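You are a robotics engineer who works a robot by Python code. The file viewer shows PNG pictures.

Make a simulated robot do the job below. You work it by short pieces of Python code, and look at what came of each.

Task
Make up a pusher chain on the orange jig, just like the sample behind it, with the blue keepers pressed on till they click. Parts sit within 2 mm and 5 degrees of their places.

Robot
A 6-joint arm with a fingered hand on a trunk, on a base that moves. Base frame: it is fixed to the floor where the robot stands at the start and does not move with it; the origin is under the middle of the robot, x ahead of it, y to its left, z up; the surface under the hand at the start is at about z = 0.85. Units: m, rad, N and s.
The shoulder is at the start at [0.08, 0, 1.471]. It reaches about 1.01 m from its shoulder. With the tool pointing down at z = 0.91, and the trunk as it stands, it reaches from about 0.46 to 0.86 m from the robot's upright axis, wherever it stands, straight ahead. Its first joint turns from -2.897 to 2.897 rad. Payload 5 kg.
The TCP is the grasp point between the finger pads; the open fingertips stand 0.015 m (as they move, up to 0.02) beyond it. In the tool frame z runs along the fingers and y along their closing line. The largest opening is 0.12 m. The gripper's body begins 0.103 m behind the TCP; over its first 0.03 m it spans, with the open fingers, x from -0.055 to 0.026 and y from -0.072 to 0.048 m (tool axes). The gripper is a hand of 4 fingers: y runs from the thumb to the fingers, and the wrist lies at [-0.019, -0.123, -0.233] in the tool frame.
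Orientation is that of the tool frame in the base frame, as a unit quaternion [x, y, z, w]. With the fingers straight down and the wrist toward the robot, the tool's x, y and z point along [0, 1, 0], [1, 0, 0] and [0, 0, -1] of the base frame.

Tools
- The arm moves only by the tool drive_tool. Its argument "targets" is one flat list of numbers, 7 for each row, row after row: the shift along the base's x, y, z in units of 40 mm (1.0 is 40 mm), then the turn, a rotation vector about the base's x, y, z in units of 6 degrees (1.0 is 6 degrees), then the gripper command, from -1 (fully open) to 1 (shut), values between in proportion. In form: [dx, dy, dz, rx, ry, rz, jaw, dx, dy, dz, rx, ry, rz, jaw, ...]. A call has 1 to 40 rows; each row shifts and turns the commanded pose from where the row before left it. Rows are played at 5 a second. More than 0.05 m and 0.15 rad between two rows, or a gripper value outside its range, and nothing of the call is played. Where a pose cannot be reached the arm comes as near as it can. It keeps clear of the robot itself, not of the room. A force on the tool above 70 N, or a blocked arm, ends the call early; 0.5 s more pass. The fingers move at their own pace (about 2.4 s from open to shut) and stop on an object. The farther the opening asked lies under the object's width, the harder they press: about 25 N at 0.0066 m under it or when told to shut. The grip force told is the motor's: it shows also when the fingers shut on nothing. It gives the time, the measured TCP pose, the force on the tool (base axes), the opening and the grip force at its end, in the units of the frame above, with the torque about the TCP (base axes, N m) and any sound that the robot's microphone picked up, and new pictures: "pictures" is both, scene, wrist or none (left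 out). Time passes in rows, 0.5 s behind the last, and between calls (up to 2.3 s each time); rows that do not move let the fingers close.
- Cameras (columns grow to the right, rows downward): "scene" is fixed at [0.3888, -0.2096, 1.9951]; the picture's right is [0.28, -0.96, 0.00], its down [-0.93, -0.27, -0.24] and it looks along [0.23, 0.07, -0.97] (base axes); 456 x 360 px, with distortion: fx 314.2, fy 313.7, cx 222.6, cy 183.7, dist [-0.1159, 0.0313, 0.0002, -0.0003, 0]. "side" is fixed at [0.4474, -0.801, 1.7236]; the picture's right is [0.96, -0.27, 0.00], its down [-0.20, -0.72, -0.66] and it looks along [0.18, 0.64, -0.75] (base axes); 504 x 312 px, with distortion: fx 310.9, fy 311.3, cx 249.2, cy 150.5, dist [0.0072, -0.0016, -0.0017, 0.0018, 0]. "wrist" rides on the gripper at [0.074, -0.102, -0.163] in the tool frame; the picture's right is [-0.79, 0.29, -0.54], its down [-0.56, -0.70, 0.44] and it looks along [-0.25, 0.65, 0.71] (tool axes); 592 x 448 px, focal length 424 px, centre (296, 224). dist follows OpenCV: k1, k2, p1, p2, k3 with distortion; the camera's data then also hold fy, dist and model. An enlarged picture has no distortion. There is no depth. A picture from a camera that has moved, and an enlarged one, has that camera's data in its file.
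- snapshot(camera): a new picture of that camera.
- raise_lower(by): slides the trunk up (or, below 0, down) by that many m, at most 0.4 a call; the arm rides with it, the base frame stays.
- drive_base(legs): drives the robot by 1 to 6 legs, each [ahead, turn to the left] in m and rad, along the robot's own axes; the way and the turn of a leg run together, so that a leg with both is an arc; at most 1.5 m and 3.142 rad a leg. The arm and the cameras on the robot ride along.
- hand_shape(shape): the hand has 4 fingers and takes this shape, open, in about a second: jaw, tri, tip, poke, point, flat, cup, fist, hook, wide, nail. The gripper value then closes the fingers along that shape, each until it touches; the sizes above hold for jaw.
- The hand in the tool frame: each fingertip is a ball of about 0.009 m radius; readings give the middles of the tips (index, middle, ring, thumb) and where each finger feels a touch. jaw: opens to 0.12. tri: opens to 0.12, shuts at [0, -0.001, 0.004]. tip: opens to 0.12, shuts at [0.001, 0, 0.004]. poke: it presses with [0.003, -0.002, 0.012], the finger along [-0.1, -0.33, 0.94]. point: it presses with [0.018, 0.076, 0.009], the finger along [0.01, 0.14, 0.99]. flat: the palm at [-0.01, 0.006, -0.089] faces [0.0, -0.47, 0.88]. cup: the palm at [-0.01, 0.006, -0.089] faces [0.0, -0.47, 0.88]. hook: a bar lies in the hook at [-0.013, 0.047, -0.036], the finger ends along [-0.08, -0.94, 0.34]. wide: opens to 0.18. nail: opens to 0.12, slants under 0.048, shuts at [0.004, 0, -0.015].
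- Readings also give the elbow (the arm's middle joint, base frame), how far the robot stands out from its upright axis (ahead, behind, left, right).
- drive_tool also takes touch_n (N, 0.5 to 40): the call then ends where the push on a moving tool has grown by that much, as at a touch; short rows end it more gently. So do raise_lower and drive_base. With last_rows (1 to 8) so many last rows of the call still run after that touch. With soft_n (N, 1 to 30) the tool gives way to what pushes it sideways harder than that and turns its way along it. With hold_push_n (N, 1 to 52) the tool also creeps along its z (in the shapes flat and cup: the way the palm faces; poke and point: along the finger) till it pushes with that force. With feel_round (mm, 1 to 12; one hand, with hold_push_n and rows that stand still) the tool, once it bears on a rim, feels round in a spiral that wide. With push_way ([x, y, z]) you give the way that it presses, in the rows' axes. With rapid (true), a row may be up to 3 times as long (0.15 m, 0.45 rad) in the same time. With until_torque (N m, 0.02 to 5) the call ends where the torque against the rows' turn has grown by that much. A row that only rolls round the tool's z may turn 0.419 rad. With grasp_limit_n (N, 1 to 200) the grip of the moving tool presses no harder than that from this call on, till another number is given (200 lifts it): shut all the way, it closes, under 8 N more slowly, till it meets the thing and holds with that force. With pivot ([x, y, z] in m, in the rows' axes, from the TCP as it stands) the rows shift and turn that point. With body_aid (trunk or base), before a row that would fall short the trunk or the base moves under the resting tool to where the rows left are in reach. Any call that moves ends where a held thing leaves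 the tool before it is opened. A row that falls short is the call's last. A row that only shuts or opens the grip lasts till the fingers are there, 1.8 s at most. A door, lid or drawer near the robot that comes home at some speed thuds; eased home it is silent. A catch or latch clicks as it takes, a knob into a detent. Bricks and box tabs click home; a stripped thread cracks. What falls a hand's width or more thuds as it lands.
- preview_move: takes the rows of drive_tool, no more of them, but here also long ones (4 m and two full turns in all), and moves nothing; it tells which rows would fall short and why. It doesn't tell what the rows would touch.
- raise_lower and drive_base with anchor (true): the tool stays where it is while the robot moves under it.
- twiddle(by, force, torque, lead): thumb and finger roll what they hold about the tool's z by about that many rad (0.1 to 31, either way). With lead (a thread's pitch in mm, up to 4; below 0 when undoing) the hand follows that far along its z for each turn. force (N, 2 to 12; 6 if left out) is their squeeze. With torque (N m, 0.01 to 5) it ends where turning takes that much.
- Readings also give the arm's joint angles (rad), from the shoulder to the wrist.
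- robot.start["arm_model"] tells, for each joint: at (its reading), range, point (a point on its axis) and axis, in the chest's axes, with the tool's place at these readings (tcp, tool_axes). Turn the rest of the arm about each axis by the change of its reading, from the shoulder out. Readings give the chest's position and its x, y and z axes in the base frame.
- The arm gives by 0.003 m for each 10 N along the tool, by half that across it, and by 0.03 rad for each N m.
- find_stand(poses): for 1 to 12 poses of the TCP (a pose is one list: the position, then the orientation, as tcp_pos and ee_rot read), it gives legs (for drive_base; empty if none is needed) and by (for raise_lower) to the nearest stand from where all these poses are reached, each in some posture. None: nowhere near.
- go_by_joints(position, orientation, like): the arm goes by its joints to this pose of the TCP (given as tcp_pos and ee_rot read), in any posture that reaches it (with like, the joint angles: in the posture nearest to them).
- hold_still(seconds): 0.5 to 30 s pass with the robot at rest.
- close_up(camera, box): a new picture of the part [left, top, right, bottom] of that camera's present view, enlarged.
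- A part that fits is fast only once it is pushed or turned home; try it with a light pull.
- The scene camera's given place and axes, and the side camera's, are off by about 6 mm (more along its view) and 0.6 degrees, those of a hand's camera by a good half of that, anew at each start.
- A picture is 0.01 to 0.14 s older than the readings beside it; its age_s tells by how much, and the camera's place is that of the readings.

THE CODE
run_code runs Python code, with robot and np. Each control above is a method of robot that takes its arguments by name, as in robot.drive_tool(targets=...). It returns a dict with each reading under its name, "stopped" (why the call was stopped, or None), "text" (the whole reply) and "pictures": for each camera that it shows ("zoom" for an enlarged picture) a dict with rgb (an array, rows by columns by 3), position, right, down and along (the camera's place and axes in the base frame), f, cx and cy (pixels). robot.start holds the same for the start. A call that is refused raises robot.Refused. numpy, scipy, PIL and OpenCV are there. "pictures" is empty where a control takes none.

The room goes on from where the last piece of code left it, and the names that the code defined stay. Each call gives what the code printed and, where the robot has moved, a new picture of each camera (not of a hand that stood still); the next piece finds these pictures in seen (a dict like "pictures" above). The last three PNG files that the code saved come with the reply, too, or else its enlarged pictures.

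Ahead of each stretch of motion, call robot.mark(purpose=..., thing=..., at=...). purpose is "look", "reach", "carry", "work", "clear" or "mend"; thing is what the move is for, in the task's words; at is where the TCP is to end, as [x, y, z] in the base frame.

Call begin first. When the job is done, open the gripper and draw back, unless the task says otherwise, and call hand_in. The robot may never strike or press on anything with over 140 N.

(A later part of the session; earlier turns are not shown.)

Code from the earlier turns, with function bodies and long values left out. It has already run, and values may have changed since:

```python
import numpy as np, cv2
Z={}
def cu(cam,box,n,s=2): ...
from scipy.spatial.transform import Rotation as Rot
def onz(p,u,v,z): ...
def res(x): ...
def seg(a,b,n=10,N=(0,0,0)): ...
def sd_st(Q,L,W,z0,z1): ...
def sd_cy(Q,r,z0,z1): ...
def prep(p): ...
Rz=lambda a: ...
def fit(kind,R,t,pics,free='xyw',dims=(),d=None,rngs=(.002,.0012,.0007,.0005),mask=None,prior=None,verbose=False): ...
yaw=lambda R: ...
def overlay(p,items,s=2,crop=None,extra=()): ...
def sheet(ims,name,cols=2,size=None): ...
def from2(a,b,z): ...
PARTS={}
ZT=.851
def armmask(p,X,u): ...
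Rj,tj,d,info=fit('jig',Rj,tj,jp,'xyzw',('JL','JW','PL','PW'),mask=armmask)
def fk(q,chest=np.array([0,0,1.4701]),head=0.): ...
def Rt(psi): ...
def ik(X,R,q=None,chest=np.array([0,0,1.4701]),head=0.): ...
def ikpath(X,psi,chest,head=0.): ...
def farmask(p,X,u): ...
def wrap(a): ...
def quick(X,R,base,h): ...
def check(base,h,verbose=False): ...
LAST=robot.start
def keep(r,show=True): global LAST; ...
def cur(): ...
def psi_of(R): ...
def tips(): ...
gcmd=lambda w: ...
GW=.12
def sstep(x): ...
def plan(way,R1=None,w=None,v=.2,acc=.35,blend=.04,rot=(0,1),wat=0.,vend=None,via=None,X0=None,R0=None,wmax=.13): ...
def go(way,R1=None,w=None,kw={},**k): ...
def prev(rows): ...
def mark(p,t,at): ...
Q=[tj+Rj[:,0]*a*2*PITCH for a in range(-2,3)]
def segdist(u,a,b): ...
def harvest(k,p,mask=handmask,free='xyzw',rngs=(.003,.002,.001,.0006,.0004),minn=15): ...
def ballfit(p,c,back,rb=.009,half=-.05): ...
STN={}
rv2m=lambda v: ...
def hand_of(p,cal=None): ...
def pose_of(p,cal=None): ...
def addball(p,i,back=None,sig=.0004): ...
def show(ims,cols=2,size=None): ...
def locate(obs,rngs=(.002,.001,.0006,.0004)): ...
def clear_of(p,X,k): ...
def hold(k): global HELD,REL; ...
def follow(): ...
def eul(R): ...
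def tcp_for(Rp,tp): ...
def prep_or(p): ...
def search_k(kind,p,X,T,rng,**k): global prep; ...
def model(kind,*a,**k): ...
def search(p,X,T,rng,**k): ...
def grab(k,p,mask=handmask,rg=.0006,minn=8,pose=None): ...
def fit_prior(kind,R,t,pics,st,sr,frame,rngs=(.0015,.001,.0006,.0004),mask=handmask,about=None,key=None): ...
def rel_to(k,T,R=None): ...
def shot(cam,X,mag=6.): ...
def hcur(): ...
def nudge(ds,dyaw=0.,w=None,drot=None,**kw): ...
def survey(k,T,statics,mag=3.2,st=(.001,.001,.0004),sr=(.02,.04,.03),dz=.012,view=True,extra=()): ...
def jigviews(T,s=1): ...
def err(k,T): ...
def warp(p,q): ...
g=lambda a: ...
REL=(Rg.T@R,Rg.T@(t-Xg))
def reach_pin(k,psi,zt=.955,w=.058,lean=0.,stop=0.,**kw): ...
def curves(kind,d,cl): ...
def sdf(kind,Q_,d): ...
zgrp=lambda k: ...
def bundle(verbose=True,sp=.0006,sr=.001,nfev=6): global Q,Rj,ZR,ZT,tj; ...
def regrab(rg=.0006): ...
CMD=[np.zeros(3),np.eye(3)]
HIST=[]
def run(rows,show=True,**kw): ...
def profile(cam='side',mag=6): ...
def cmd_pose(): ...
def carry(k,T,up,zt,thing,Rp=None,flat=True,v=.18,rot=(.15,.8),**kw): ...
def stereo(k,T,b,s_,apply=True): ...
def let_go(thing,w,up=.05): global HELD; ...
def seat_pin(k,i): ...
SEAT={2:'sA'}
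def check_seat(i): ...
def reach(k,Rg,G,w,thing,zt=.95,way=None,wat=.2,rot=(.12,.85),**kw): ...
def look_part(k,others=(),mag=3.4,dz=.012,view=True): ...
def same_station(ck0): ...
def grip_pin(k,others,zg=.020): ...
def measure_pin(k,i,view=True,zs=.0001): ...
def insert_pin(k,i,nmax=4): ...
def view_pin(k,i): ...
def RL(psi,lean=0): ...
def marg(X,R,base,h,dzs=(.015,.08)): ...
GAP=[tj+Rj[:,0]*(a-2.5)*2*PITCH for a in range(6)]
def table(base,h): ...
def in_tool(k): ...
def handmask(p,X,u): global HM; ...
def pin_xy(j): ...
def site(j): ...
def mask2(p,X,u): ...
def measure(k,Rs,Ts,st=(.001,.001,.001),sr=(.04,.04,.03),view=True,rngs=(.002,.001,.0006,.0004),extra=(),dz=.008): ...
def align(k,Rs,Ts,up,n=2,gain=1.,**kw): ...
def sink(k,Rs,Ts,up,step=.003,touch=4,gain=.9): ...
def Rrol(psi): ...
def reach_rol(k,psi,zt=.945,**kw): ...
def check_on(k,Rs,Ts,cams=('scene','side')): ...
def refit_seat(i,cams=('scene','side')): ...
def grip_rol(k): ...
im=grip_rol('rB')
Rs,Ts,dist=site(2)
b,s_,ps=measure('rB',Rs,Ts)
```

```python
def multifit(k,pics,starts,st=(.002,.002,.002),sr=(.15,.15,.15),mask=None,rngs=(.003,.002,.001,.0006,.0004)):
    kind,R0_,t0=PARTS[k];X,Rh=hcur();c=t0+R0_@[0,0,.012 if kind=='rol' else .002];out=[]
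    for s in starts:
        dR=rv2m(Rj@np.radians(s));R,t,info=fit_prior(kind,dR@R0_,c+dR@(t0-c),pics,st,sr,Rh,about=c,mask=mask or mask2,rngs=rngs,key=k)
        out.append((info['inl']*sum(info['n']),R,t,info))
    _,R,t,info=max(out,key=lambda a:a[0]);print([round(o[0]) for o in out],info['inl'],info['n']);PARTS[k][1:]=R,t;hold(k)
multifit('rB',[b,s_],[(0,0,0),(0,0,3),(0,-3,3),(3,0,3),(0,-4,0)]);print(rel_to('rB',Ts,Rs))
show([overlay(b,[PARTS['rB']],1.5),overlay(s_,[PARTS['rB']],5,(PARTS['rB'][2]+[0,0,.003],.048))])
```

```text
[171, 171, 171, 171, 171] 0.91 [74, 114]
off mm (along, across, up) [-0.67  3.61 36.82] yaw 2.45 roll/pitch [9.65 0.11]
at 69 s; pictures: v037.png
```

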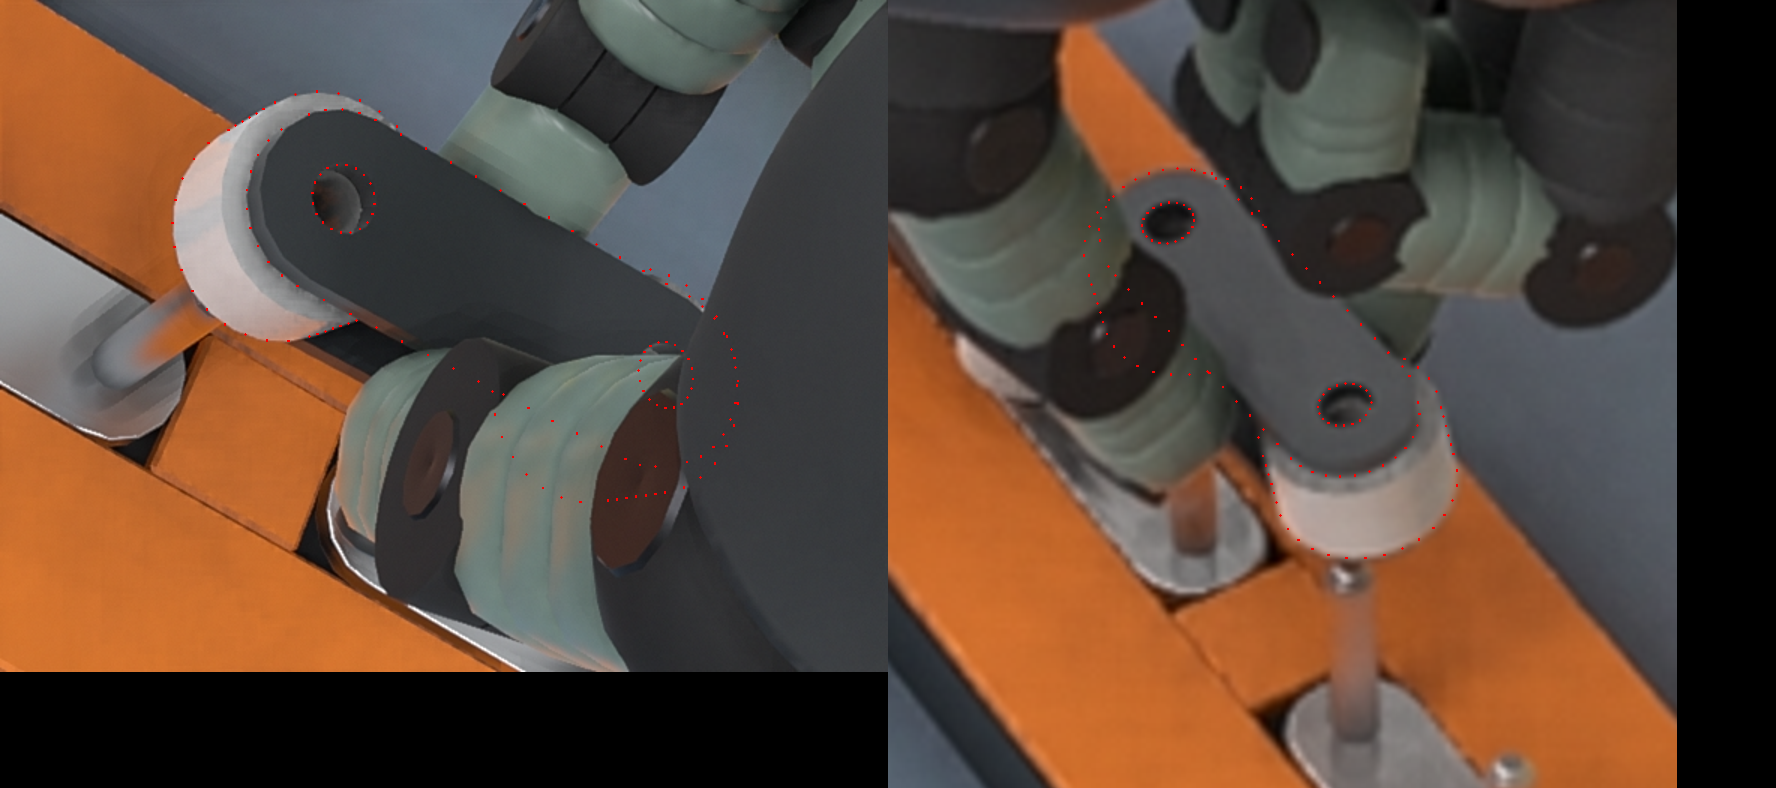

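```python
def align(k,Rs,Ts,up,n=2,gain=1.,**kw):
    X,Rh=hcur();_,R,t=PARTS[k];rv=Rot.from_matrix(Rs@R.T).as_rotvec()*gain;dR=rv2m(rv)
    Xn=Ts+[0,0,up]+dR@(X-t);e=Xn-X;m=int(np.ceil(np.linalg.norm(rv)/.07+1e-6));n=max(n,m+1)
    rows=[np.r_[(e*[1,1,0]*(i<m)/m+e*[0,0,1]/n)/.04,(rv/np.radians(6))*(i<m)/m,gcmd(GW)] for i in range(n)]
    return run(rows,**kw)
align('rB',Rs,Ts,.0315)
b,s_,ps=measure('rB',Rs,Ts,sr=(.06,.06,.06))
```

```text
t=69.5 [ 0.6049 -0.02    0.9204] psi 13.40 tilt [-1.63  9.04] F [0.0, -0.2, -0.8] M [0.0, 0.01, 0.02] w 0.0126 gf 8.1 stop: None ['touch: [[0.0035, 0.009, 0.0021], -, -, [0.0013, -0.0078, 0.0019]]', "joints allow a turn about the tool's z of: [1.745, -1.745]"]
hand (array([ 0.46, -0.  ,  0.52, -0.07, -0.13,  0.33]), 104, 0.78) part {'dt': array([ 0.08, -0.2 ,  0.07]), 'dr': array([0.06, 0.15, 1.15]), 'n': [78, 105], 'inl': 0.89}
rB off mm (along, across, up) [-0.19 -0.4  31.4 ] yaw -1.43 roll/pitch [0.19 0.1 ]
at 70 s; pictures: scene, wrist, side, v038.png
```

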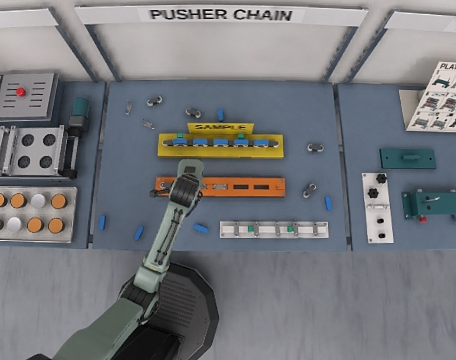

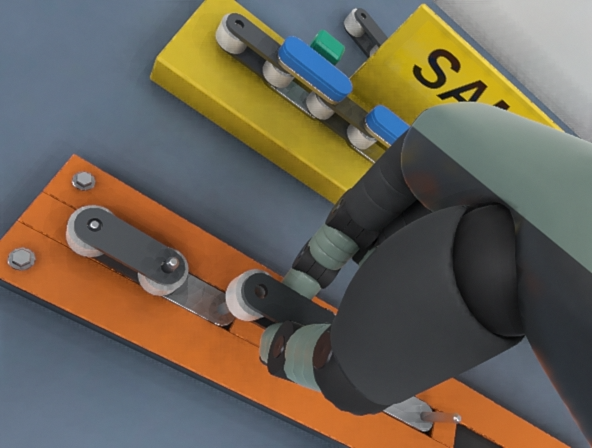

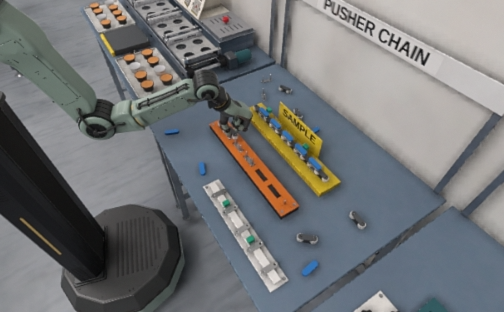

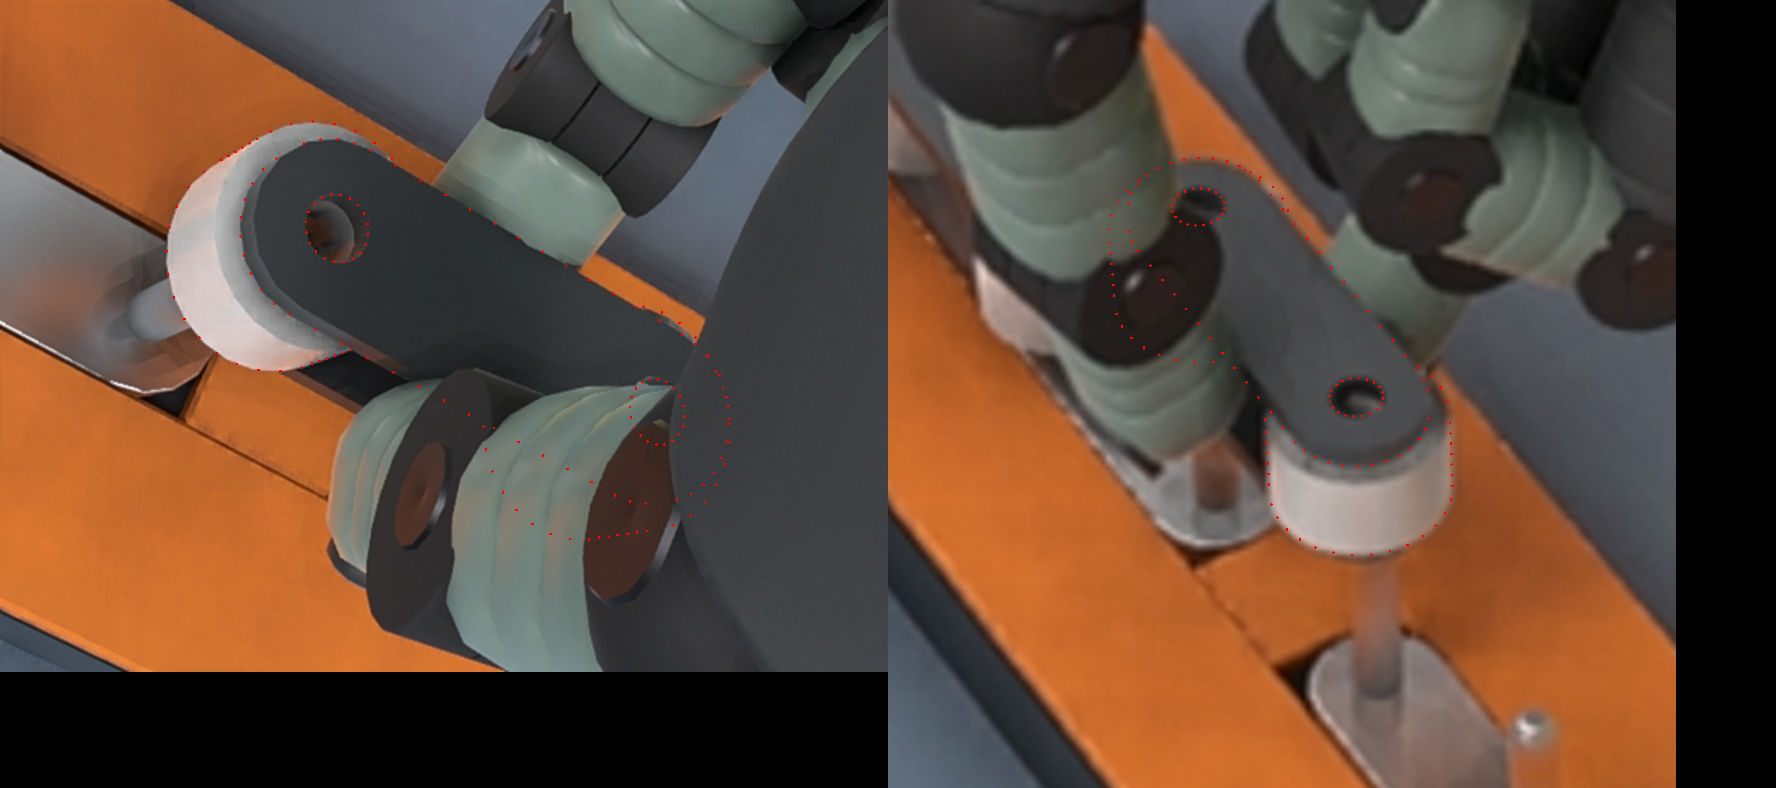

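```python
def sink(k,Rs,Ts,up,step=.003,touch=4,gain=.9):
    _,R,t=PARTS[k];X,_=hcur();rv=Rot.from_matrix(Rs@R.T).as_rotvec();rv=rv*(np.linalg.norm(rv)>.006)
    e=Ts+[0,0,up]+rv2m(rv)@(X-t)-X;n=max(1,int(np.ceil(-e[2]/step)))
    return nudge([e*[gain,gain,0]+[0,0,-.0005]]+[[0,0,(e[2]+.0005)/n]]*n,drot=np.degrees(rv),touch_n=touch)
mark('work','roller link',cur()[0]-[0,0,.026])
sink('rB',Rs,Ts,.005)
b,s_,ps=measure('rB',Rs,Ts,sr=(.06,.06,.06))
```

```text
t=71.9 [ 0.6065 -0.0196  0.893 ] psi 14.87 tilt [-1.91  8.99] F [0.4, 0.1, 0.0] M [0.02, 0.01, -0.02] w 0.0126 gf 8.2 stop: None ['touch: [[0.0028, 0.0092, 0.0016], -, -, [0.0007, -0.0079, 0.0012]]', "joints allow a turn about the tool's z of: [2.094, -1.92]"]
hand (array([ 0.02,  0.  , -0.05, -0.3 ,  0.09,  0.94]), 72, 0.8) part {'dt': array([ 0.32, -0.53, -1.09]), 'dr': array([-0.29, -0.37,  0.17]), 'n': [77, 85], 'inl': 0.88}
rB off mm (along, across, up) [-0.23 -0.15  4.66] yaw -0.04 roll/pitch [ 0.39 -0.34]
at 72 s; pictures: scene, wrist, side, v039.png
```

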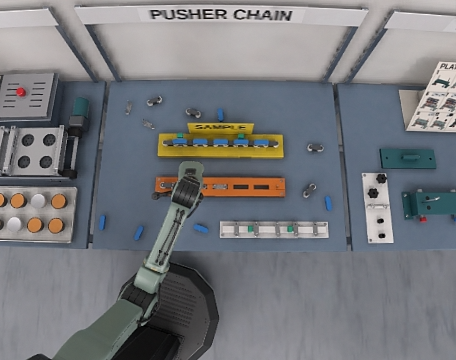

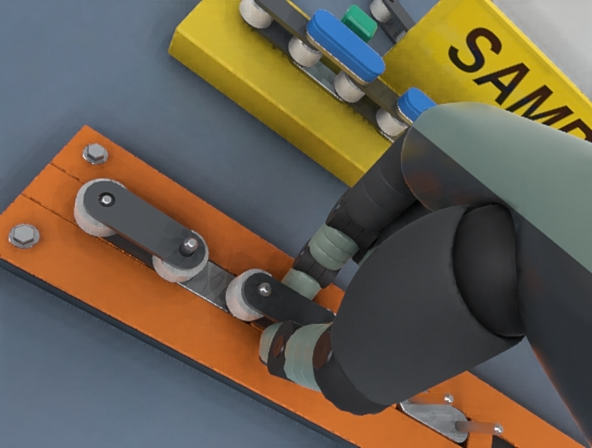

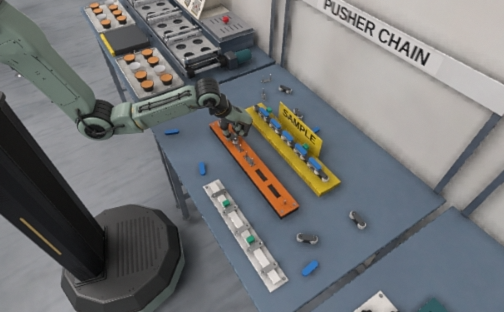

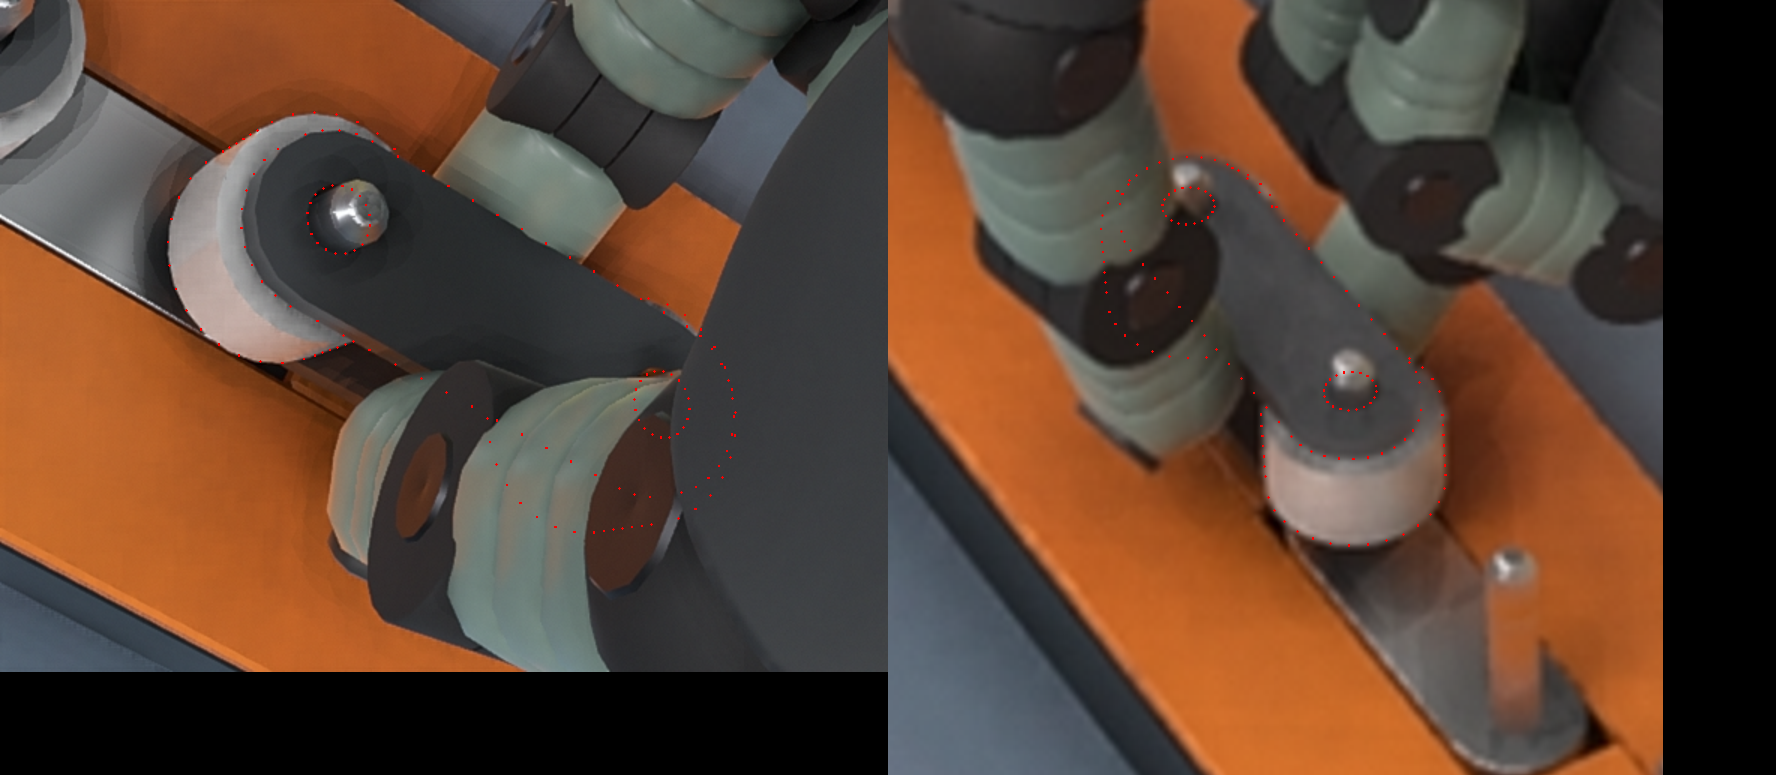

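```python
let_go('roller link',.030,.13);PARTS['rB'][1:]=Rs.copy(),Ts.copy()
X0,R0_=cmd_pose();run(plan([X0+[0,0,.05],np.r_[X0[:2],1.035]],Rt(5),.058,rot=(.3,1),wat=.4,X0=X0,R0=R0_))
show(check_on('rB',Rs,Ts,('side',)))
def score1(base,h):
    m={k+str(p):marg(PARTS[k][2],RL(p),base,h,(.015,.13 if k in('rD','kE') else .08)) for k,p in (('pD',6),('pE',79),('rC',39),('rD',-3),('rE',11),('t1',-74),('t3',-69),('t5',-74),('kE',88),('kD',-67))}
    m['rF']=max(marg(PARTS['rF'][2],RL(p),base,h) for p in(64,-116));m['Q4']=marg(Q[3],RL(-74),base,h)
    m['jig']=min(marg(T,RL(16),base,h,(.015,.1)) for T in GAP[1:]);return m
def score2(base,h):
    m={k+str(p):marg(PARTS[k][2],RL(p),base,h,(.015,.06)) for k,p in (('t2',106),('t4',106),('kC',-2),('kB',85))}
    m['jig']=min(marg(T,RL(16),base,h,(.015,.1)) for T in (Q[0],Q[3]));return m
out=[]
for x in np.arange(.18,.30,.015):
  for y in np.arange(-.25,-.12,.015):
    if np.hypot(x-.33,y-.23)<.41: continue
    for hd in (0,10,20,30,40):
      for h in (1.47,1.5):
        a=np.radians(hd);m1=min(score1((x,y,a),h).values())
        if m1>.02:
            m2=max((min(score2((x-d*np.cos(a),y-d*np.sin(a),a),h2).values()),d,h2) for d in np.arange(.1,.4,.03) for h2 in(1.47,1.54))
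            out.append((round(min(m1,m2[0]),3),round(m1,3),round(x,3),round(y,3),hd,h,np.round(m2,2).tolist()))
out.sort(reverse=True)
for o in out[:10]: print(*o)
pose=lambda k,p:[float(a) for a in np.r_[PARTS[k][2]+[0,0,.03],Rot.from_matrix(Rt(p)).as_quat()]]
print(robot.find_stand(poses=[pose('pD',6),pose('rE',11),pose('kE',88),pose('rC',39)])['text'])
```

```text
t=73.6 [ 0.6066 -0.0196  0.8934] psi 14.86 tilt [-1.98  8.9 ] F [0.5, 0.4, 0.3] M [-0.01, 0.01, 0.0] w 0.0322 gf 0.1 stop: None ['mean force: [0.04, 0.08, -0.46]', "joints allow a turn about the tool's z of: [2.094, -1.92]"]
t=75.4 [ 0.6058 -0.0203  1.0337] psi 4.78 tilt [0.08 0.08] F [-0.1, 0.8, 0.1] M [0.02, -0.02, 0.0] w 0.0573 gf 0.1 stop: None ["joints allow a turn about the tool's z of: [1.396, -1.222]"]
rB 0.93 off mm (along, across, up) [-0.42 -0.18  0.58] yaw -0.56 roll/pitch [-0.01  0.05]
0.235 0.264 0.285 -0.19 40 1.5 [0.23, 0.37, 1.54]
0.23 0.23 0.285 -0.205 40 1.5 [0.24, 0.37, 1.54]
0.216 0.233 0.27 -0.205 40 1.5 [0.22, 0.34, 1.54]
0.213 0.265 0.27 -0.19 40 1.5 [0.21, 0.34, 1.54]
0.202 0.202 0.27 -0.22 40 1.5 [0.25, 0.37, 1.54]
0.197 0.197 0.285 -0.22 40 1.5 [0.24, 0.37, 1.54]
0.196 0.207 0.27 -0.205 30 1.5 [0.2, 0.31, 1.54]
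0.191 0.191 0.255 -0.19 40 1.47 [0.19, 0.31, 1.54]
0.189 0.189 0.27 -0.19 40 1.47 [0.21, 0.34, 1.54]
0.188 0.22 0.255 -0.175 40 1.47 [0.19, 0.31, 1.54]
legs: [[0.0, -0.38], [0.4039, 0.0], [0.0, 0.38]]
by: -0.1
at 75 s; pictures: scene, wrist, side, v040.png
```

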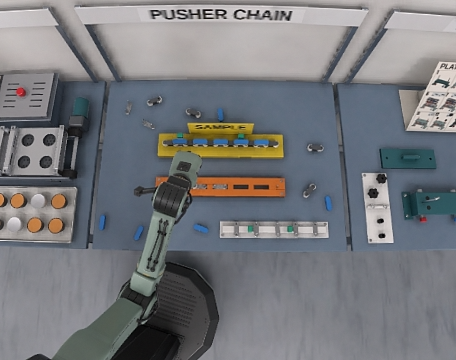

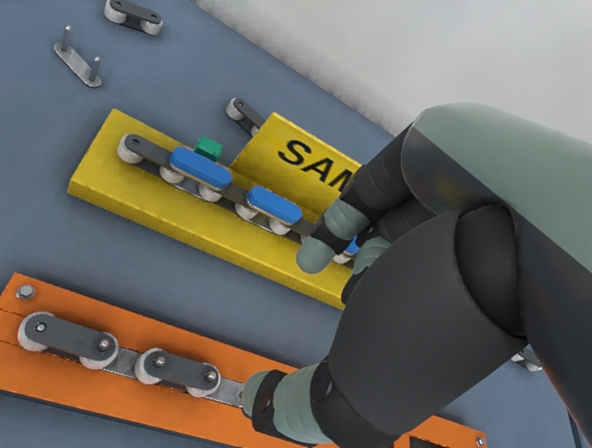

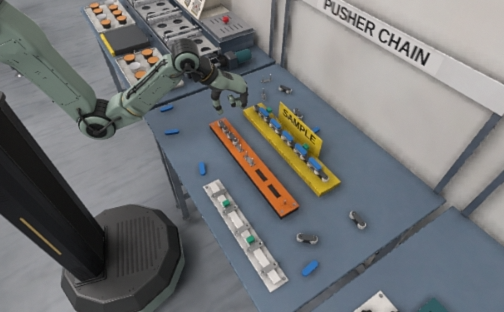

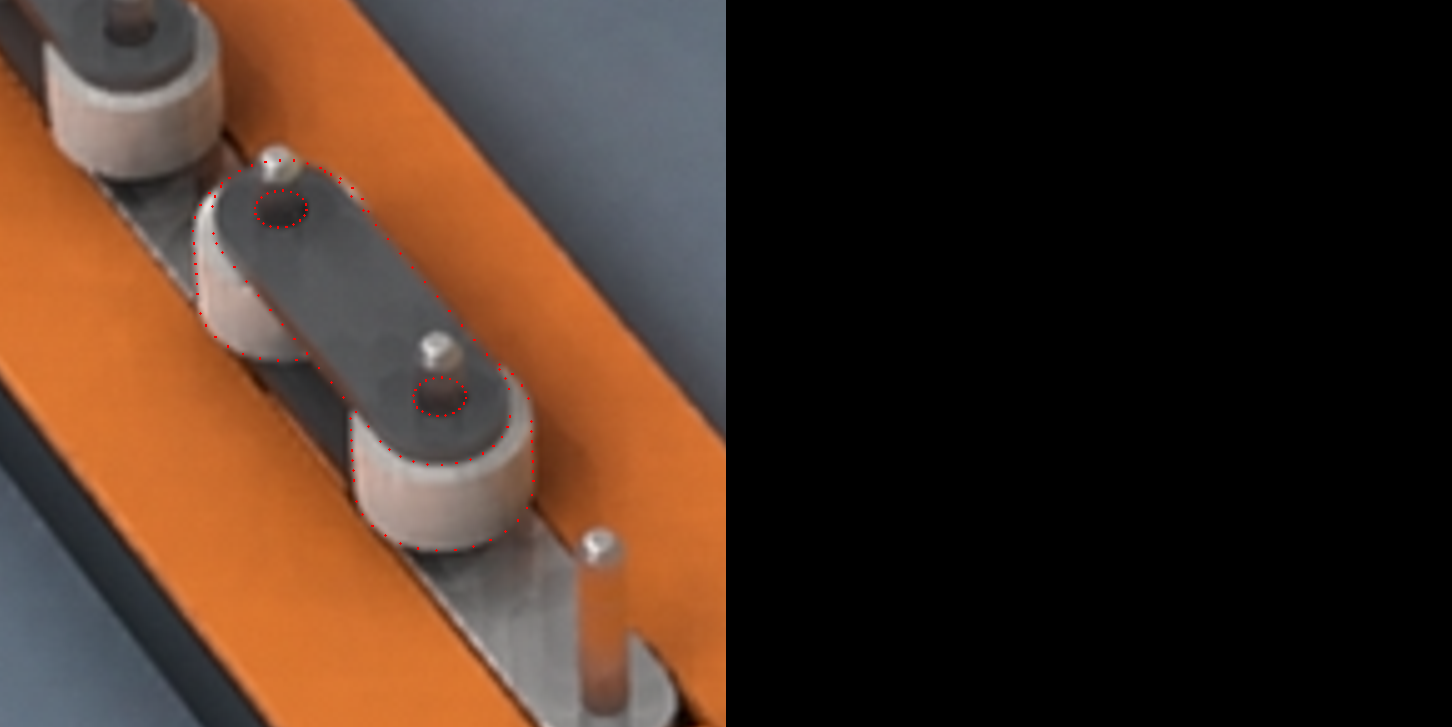

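```python
mark('reach','pin link',[.752,.172,1.034])
r=robot.drive_base(legs=[[0,float(np.radians(-62))],[.333,float(np.radians(53.6))],[0,float(np.radians(46))]]);keep(r);print(r['text'])
```

```text
t=84.7 [0.7562 0.1729 1.0335] psi 43.08 tilt [-0.06  0.15] F [-1.7, 0.1, 0.0] M [-0.03, -0.03, 0.04] w 0.0573 gf 0.1 stop: None []
clock: 84.7
tcp_pos: [0.7562, 0.1729, 1.0335]
ee_rot: [0.398, 0.917, -0.001, -0.001]
contact_force: [-1.7, 0.1, 0.0]
moment: [-0.03, -0.03, 0.04]
grip_width: 0.0573
gripper_force: 0.1
shape: tip
fingertips: [[-0.0004, 0.0373, 0.0048], [-0.0121, -0.0043, -0.0563], [-0.0335, -0.0074, -0.066], [0.0002, -0.0386, 0.0033]]
joint angles: [0.124, 0.208, 0.0, 2.054, 0.127, -1.627, -0.161]
elbow: [0.4355, -0.0747, 1.0787]
trunk travel left (down, up): [-0.75, 0.09]
robot x, y, heading: [0.2687, -0.1894, 0.665]
stands out: [0.67, 0.296, 0.338, 0.338]
chest position: [0.266, -0.1858, 1.4703]
chest axes: [[0.7872, 0.6167, -0.0004], [-0.6167, 0.7872, -0.0002], [0.0002, 0.0004, 1.0]]
at 85 s; pictures: scene, wrist, side
```

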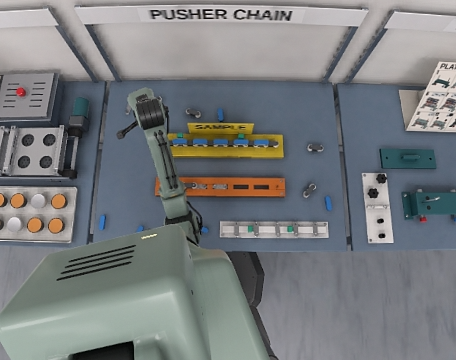

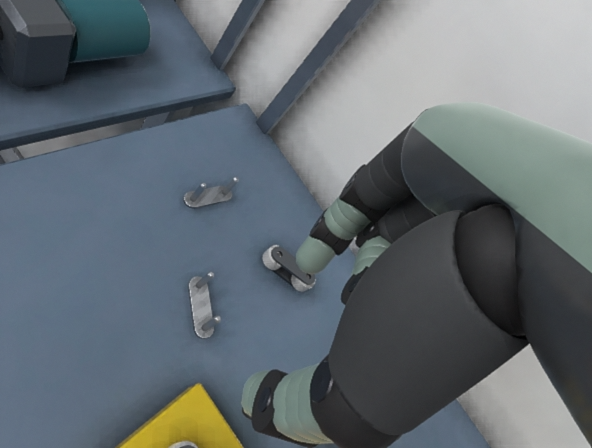

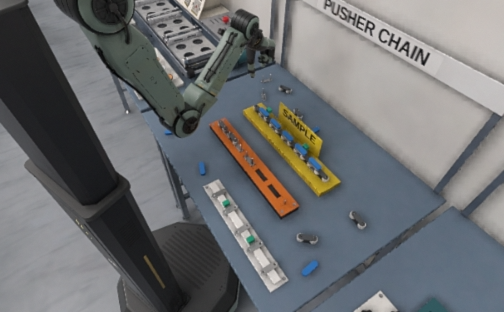

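```python
HIST.append((LAST['clock'],CMD[0].copy(),CMD[1].copy(),'base'))
now=[(shot('wrist',PARTS[k][2]+[0,0,.012],5.5),k) for k in('pE','pD','rC')]
print(locate(now,(.004,.002,.001,.0006)))
for p,k in now: grab(k,p,rg=.0008)
show([overlay(p,[PARTS[k]],1) for p,k in now],3)
print(onz(Z['l1'],594/2,588/2,.874))
kind,R,t=PARTS['pE'];Rg=Rt(wrap(yaw(R)+180));G=t-Rg@[.0003,-.0009,.026]
X0,R0_=cmd_pose();mark('reach','pin link',G)
rows=plan([G+[0,0,.07],G],Rg,.058,rot=(0,.7),vend=(.015,.06),X0=X0,R0=R0_);prev(rows);run(rows)
now=look_part('pE',[('pD',3.5)])
```

```text
(array([-0.36,  0.5 , -0.27, -1.24, -1.82, -0.04]), 358, 0.7)
[0.7685 0.1623 0.874 ]
10 rows; every row is in reach
fingertips at the last pose, as now bent (base frame): [[0.809, 0.259, 0.872], [0.813, 0.215, 0.933], [0.832, 0.207, 0.943], [0.794, 0.183, 0.874]]
t=87.1 [0.8005 0.22   0.8768] psi 78.75 tilt [-0.32  0.26] F [0.3, 0.0, 0.7] M [-0.01, 0.0, -0.02] w 0.0573 gf 0.0 stop: None ["joints allow a turn about the tool's z of: [2.793, -1.047]"]
hand (array([-0.34,  1.06,  0.29, -0.24,  0.2 , -0.85]), 120, 0.75) in tool (array([-0.0007,  0.0006,  0.0259]), np.float64(-0.02602651509317866))
at 87 s; pictures: scene, wrist, side, v041.png, v042.png
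```

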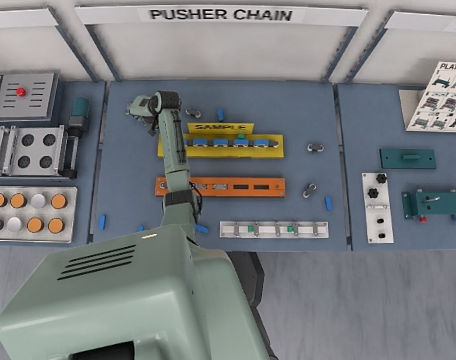

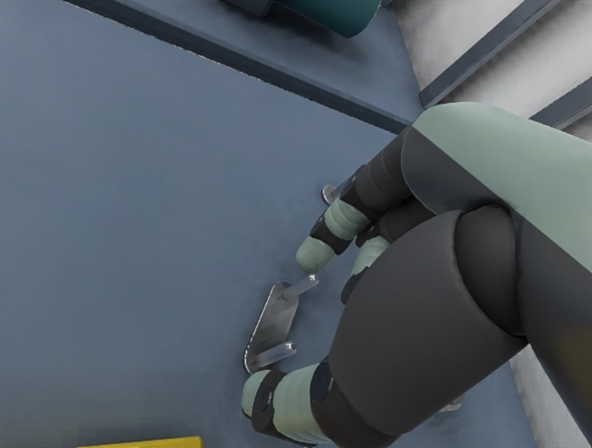

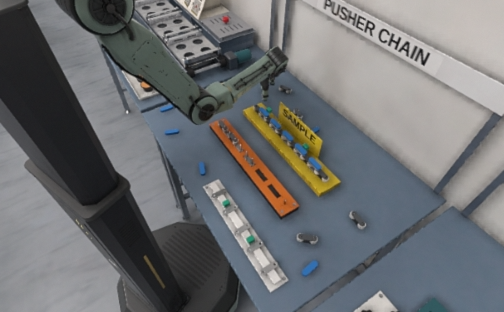

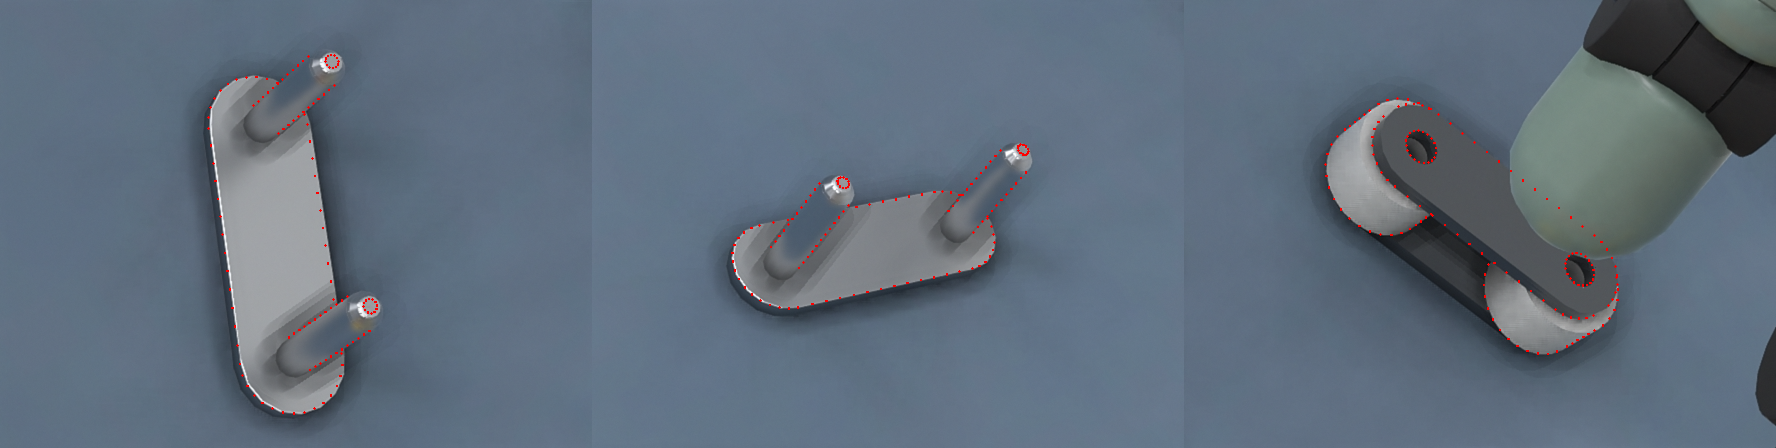

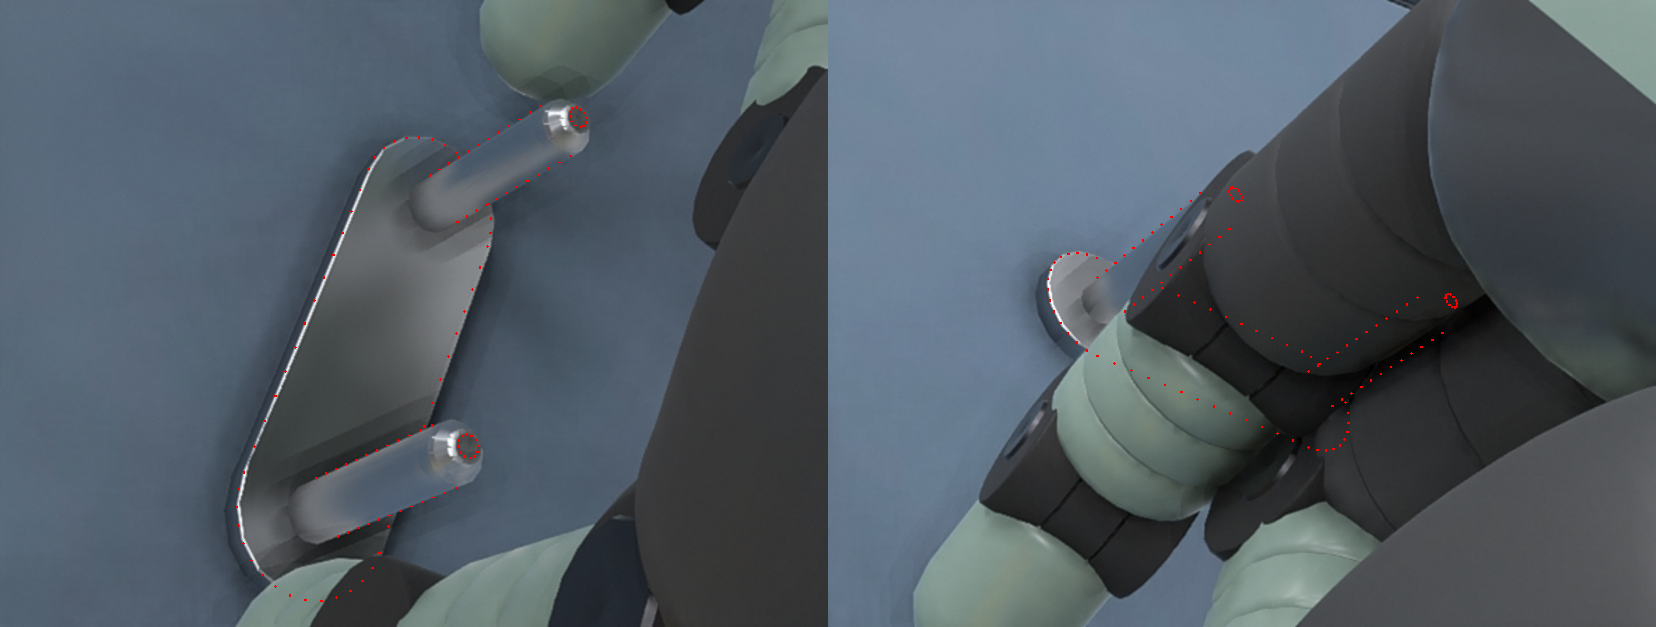

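```python
def prev(rows):
    rows=np.array(rows);assert len(rows)<=40,len(rows)
    r=robot.preview_move(targets=[float(a) for a in rows.ravel()]);ok=r['text'].startswith('every row is in reach')
    print(len(rows),'rows;',r['text'].split('\n')[0] if ok else r['text'][:700])
    if not ok: raise RuntimeError('not in reach')
grip_pin('pE',[('pD',3.5)],zg=.021)
def carry(k,T,up,thing,way,Rp=None,psi=-74,v=.2,rot=(.12,.85),zend=.045,**kw):
    """way: function of start and end giving the way points between"""
    Rp=Rj if Rp is None else Rp;X0,R0_=cmd_pose()
    cands=[tcp_for(r,T+[0,0,up]) for r in ((Rp,) if PARTS[k][0]=='dog' else (Rp,Rp@Rz(np.pi)))]
    Xh,Rh=min(cands,key=lambda a:abs(wrap(psi_of(a[1])-psi)))
    rows=plan(way(X0,Xh)+[Xh],Rh,rot=rot,vend=(.012,.05),X0=X0,R0=R0_,v=v,**kw);prev(rows)
    mark('carry',thing,Xh-[0,0,up]);return run(rows)
carry('pE',Q[4],.004,'pin link',lambda a,b:[np.r_[a[:2],.975],np.array([.70,.06,.99]),np.r_[b[:2],.955]],rot=(.12,.88),via=-1)
measure_pin('pE',4)
```

```text
t=87.8 [0.803  0.2219 0.8732] psi 78.75 tilt [-0.32  0.26] F [0.2, -0.1, -0.4] M [0.01, -0.01, 0.02] w 0.0573 gf 0.1 stop: None ["joints allow a turn about the tool's z of: [2.793, -1.047]"]
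hand (array([-1.37,  0.93, -0.45,  0.13, -0.16, -0.44]), 125, 0.82) in tool (array([ 0.0002, -0.0014,  0.0213]), np.float64(-0.03616443979683481))
t=89.1 [0.8032 0.2219 0.8734] psi 78.75 tilt [-0.32  0.26] F [0.0, 0.6, 0.3] M [0.0, 0.01, -0.02] w 0.0402 gf 8.3 stop: None ['mean force: [0.11, 0.12, -0.04]', 'touch: [[0.0004, 0.0225, 0.0053], -, -, [0.0011, -0.0215, 0.0034]]', "joints allow a turn about the tool's z of: [2.793, -1.047]"]
{'dt': array([-0.41,  0.53, -0.02]), 'dr': array([-0.11, -0.18, -0.61]), 'n': [88], 'inl': 0.77} [ 0.0007 -0.0009  0.0213]
28 rows; every row is in reach
t=91.8 [0.7225 0.0893 0.9865] psi 33.54 tilt [ 0.77 -0.02] F [0.6, 0.1, 0.1] M [0.0, 0.04, 0.0] w 0.0218 gf 0.0 stop: stopped in row 11: the held thing left the tool; the commanded pose is now the measured one ["joints allow a turn about the tool's z of: [1.222, -1.222]", 'heard: thud', 'stopped in row 11: the held thing left the tool; the commanded pose is now the measured one']
Traceback (most recent call last):
  File "code47", line 13, in measure_pin
    b,ps=survey(k,Q[i],jigviews(Q[i]),st=(.0005,.0005,zs),sr=(.015,.03,.02),view=False)
         ~~~~~~^^^^^^^^^^^^^^^^^^^^^^^^^^^^^^^^^^^^^^^^^^^^^^^^^^^^^^^^^^^^^^^^^^^^^^^^
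  File "code28", line 22, in survey
    r=locate(ps+[(b,'jig')],(.003,.0015,.0008,.0005));follow();X,Rh=hcur()
  File "code24", line 36, in locate
    s=least_squares(rs,STN[ck],x_scale=.001);STN[ck]=s.x
  File "code24", line 34, in rs
    a=np.concatenate([((proj(p,X,cal)-e)*n).sum(1)*w for p,X,e,n,w in ob])/max(1,rg/.0006)
      ~~~~~~~~~~~~~~^^^^^^^^^^^^^^^^^^^^^^^^^^^^^^^^^^^^^^^^^^^^^^^^^^^^^^
ValueError: need at least one array to concatenate
at 92 s; pictures: scene, wrist, side, 567_zoom.png, 569_zoom.png, 571_zoom.png
```

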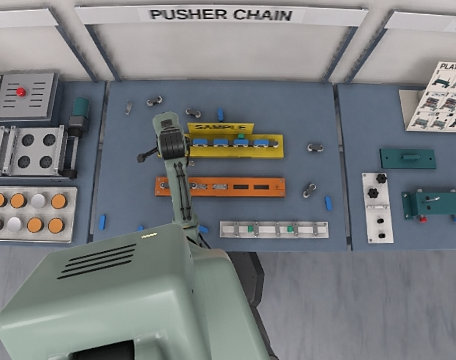

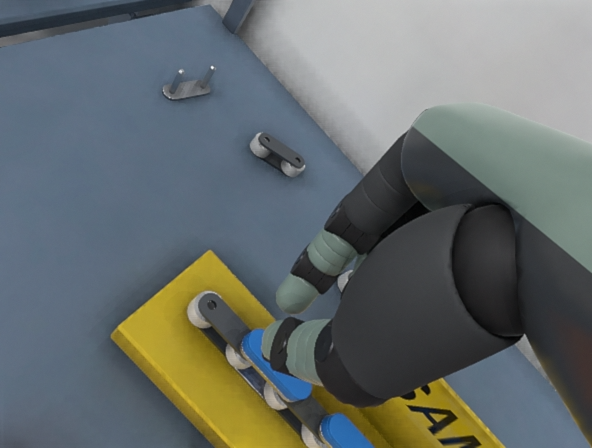

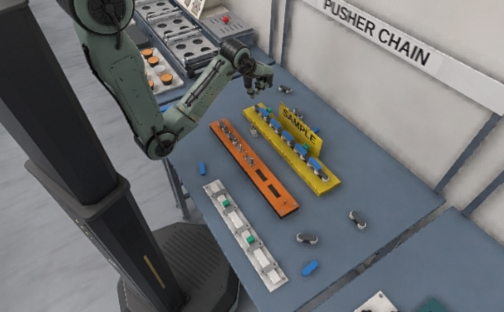

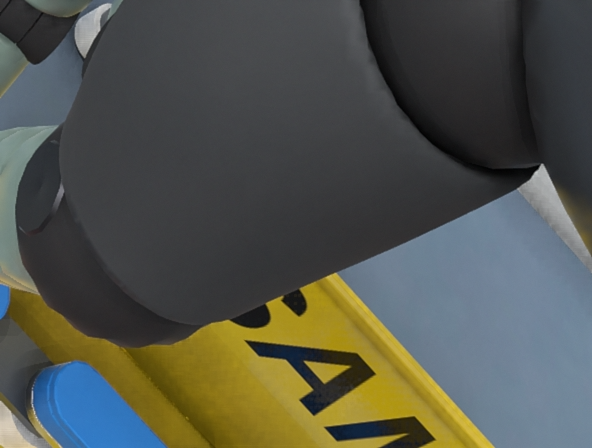

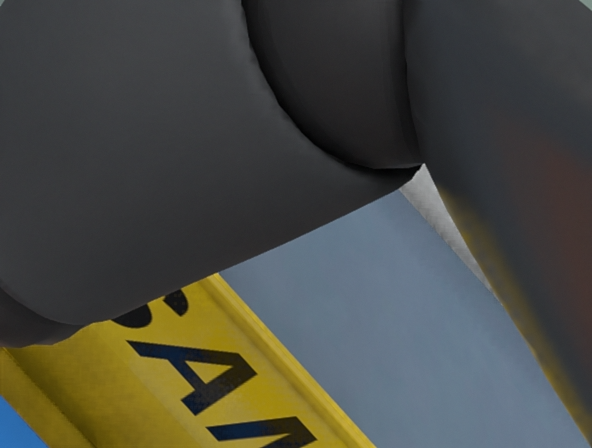

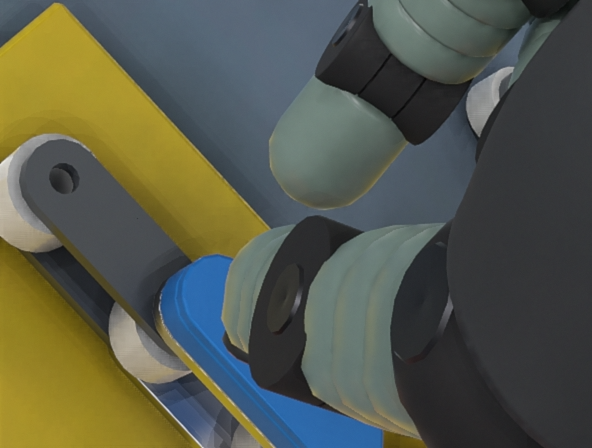

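```python
HELD=None;STN.pop(LAST['clock'],None)
p1=cu('side',[212,105,296,157],'d1');p1['cam']='side'
p2=cu('scene',[150,130,226,190],'d2');p2['cam']='scene'
print(LAST['fingertips'])
```

```text
d1 6.00 times; it has an f, cx and cy of its own (313, 504, 3) 1865.0 223.3 272.9
d2 5.93 times; it has an f, cx and cy of its own (360, 456, 3) 1864.2 435.2 321.9
[[0.0008, 0.019, 0.0051], [-0.0113, -0.0049, -0.0561], [-0.0328, -0.0085, -0.0657], [0.0002, -0.0209, 0.0028]]
at 92 s; pictures: d1.png, d2.png
```

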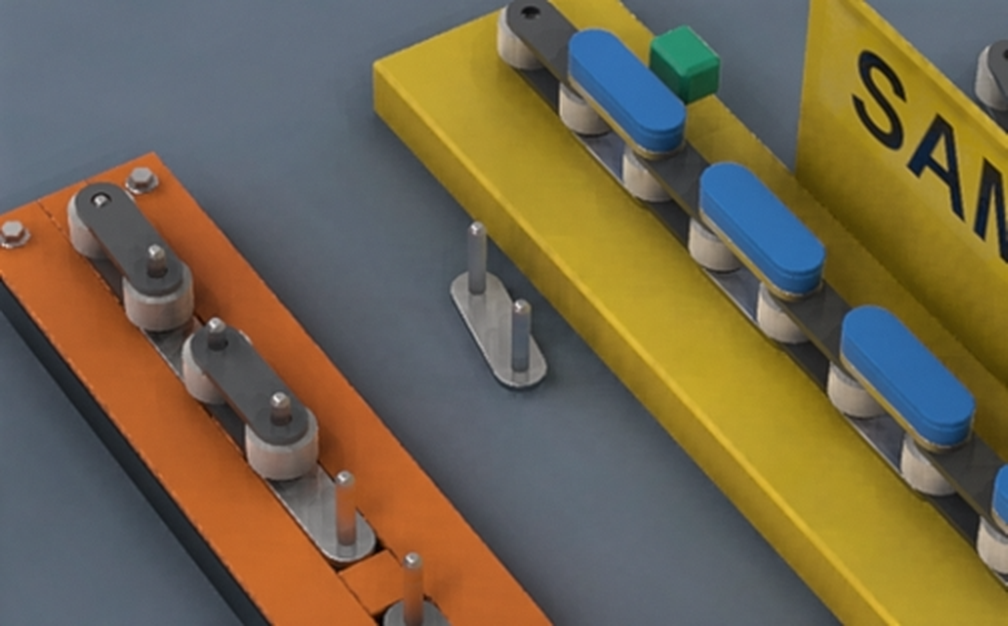

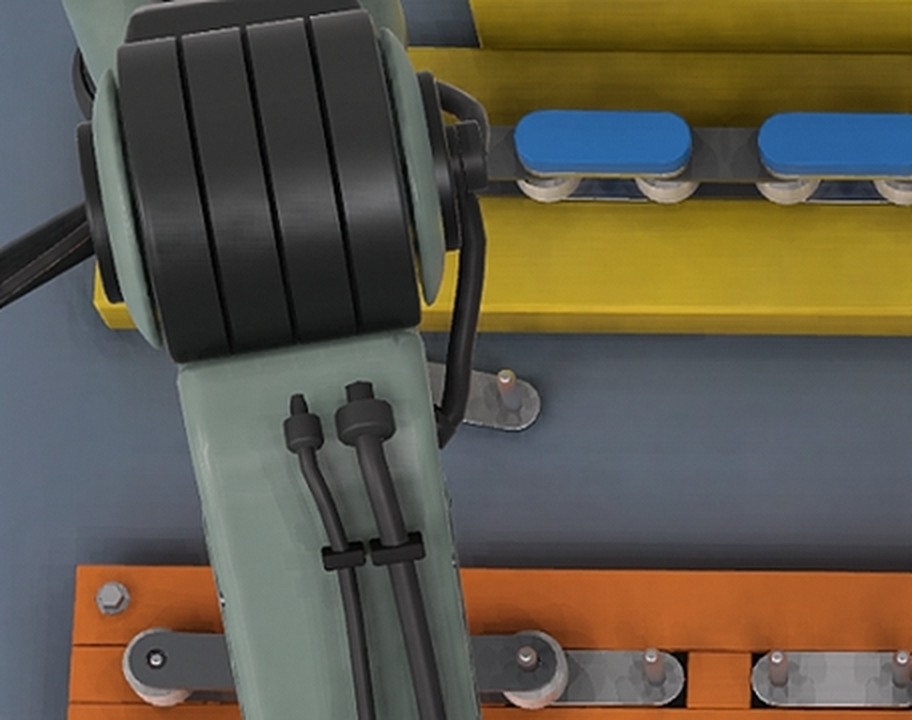

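```python
a=onz(p1,477/2,228/2,ZT+.031);b_=onz(p1,521/2,306/2,ZT+.031);PARTS['pE'][1:]=from2(a,b_,ZT)
ps=[shot('side',PARTS['pE'][2]),shot('scene',PARTS['pE'][2])]
m=lambda p,X,u:np.ones(len(X),bool) if p['cam']=='side' else (X-PARTS['pE'][2])@PARTS['pE'][1][:,0]>.01
R,t,d,info=fit(*PARTS['pE'],ps,'xyw',mask=m);PARTS['pE'][1:]=R,t;print(t,yaw(R),info['inl'],(t-tj)@Rj)
base1=(.266,-.1858,.665)
for psi in (yaw(R),yaw(R)+180): print(psi,[(l,round(marg(t,RL(psi,l),base1,1.47,(.015,.06)),2)) for l in(-20,-10,0,10,20)])
print([(l,round(marg(Q[4],RL(-74,l),base1,1.47),2),round(marg(Q[3],RL(-74,l),base1,1.47),2)) for l in(0,10,20)])
print('board front',(onz(p2,700/2,332/2,ZT)-tj)@Rj)
show([overlay(p,[PARTS['pE']],4,(t,.05)) for p in ps])
```

```text
[0.6956 0.022  0.8505] -84.52930423317315 0.937007874015748 [-0.1251  0.0983 -0.0231]
-84.52930423317315 [(-20, np.float64(-0.23)), (-10, np.float64(-0.17)), (0, np.float64(-0.09)), (10, np.float64(0.01)), (20, np.float64(0.11))]
95.47069576682685 [(-20, np.float64(0.53)), (-10, np.float64(0.38)), (0, np.float64(0.25)), (10, np.float64(0.15)), (20, np.float64(0.07))]
[(0, np.float64(0.33), np.float64(0.19)), (10, np.float64(0.44), np.float64(0.37)), (20, np.float64(0.4), np.float64(0.36))]
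board front [-0.0473  0.1208 -0.0231]
at 92 s; pictures: v043.png
```

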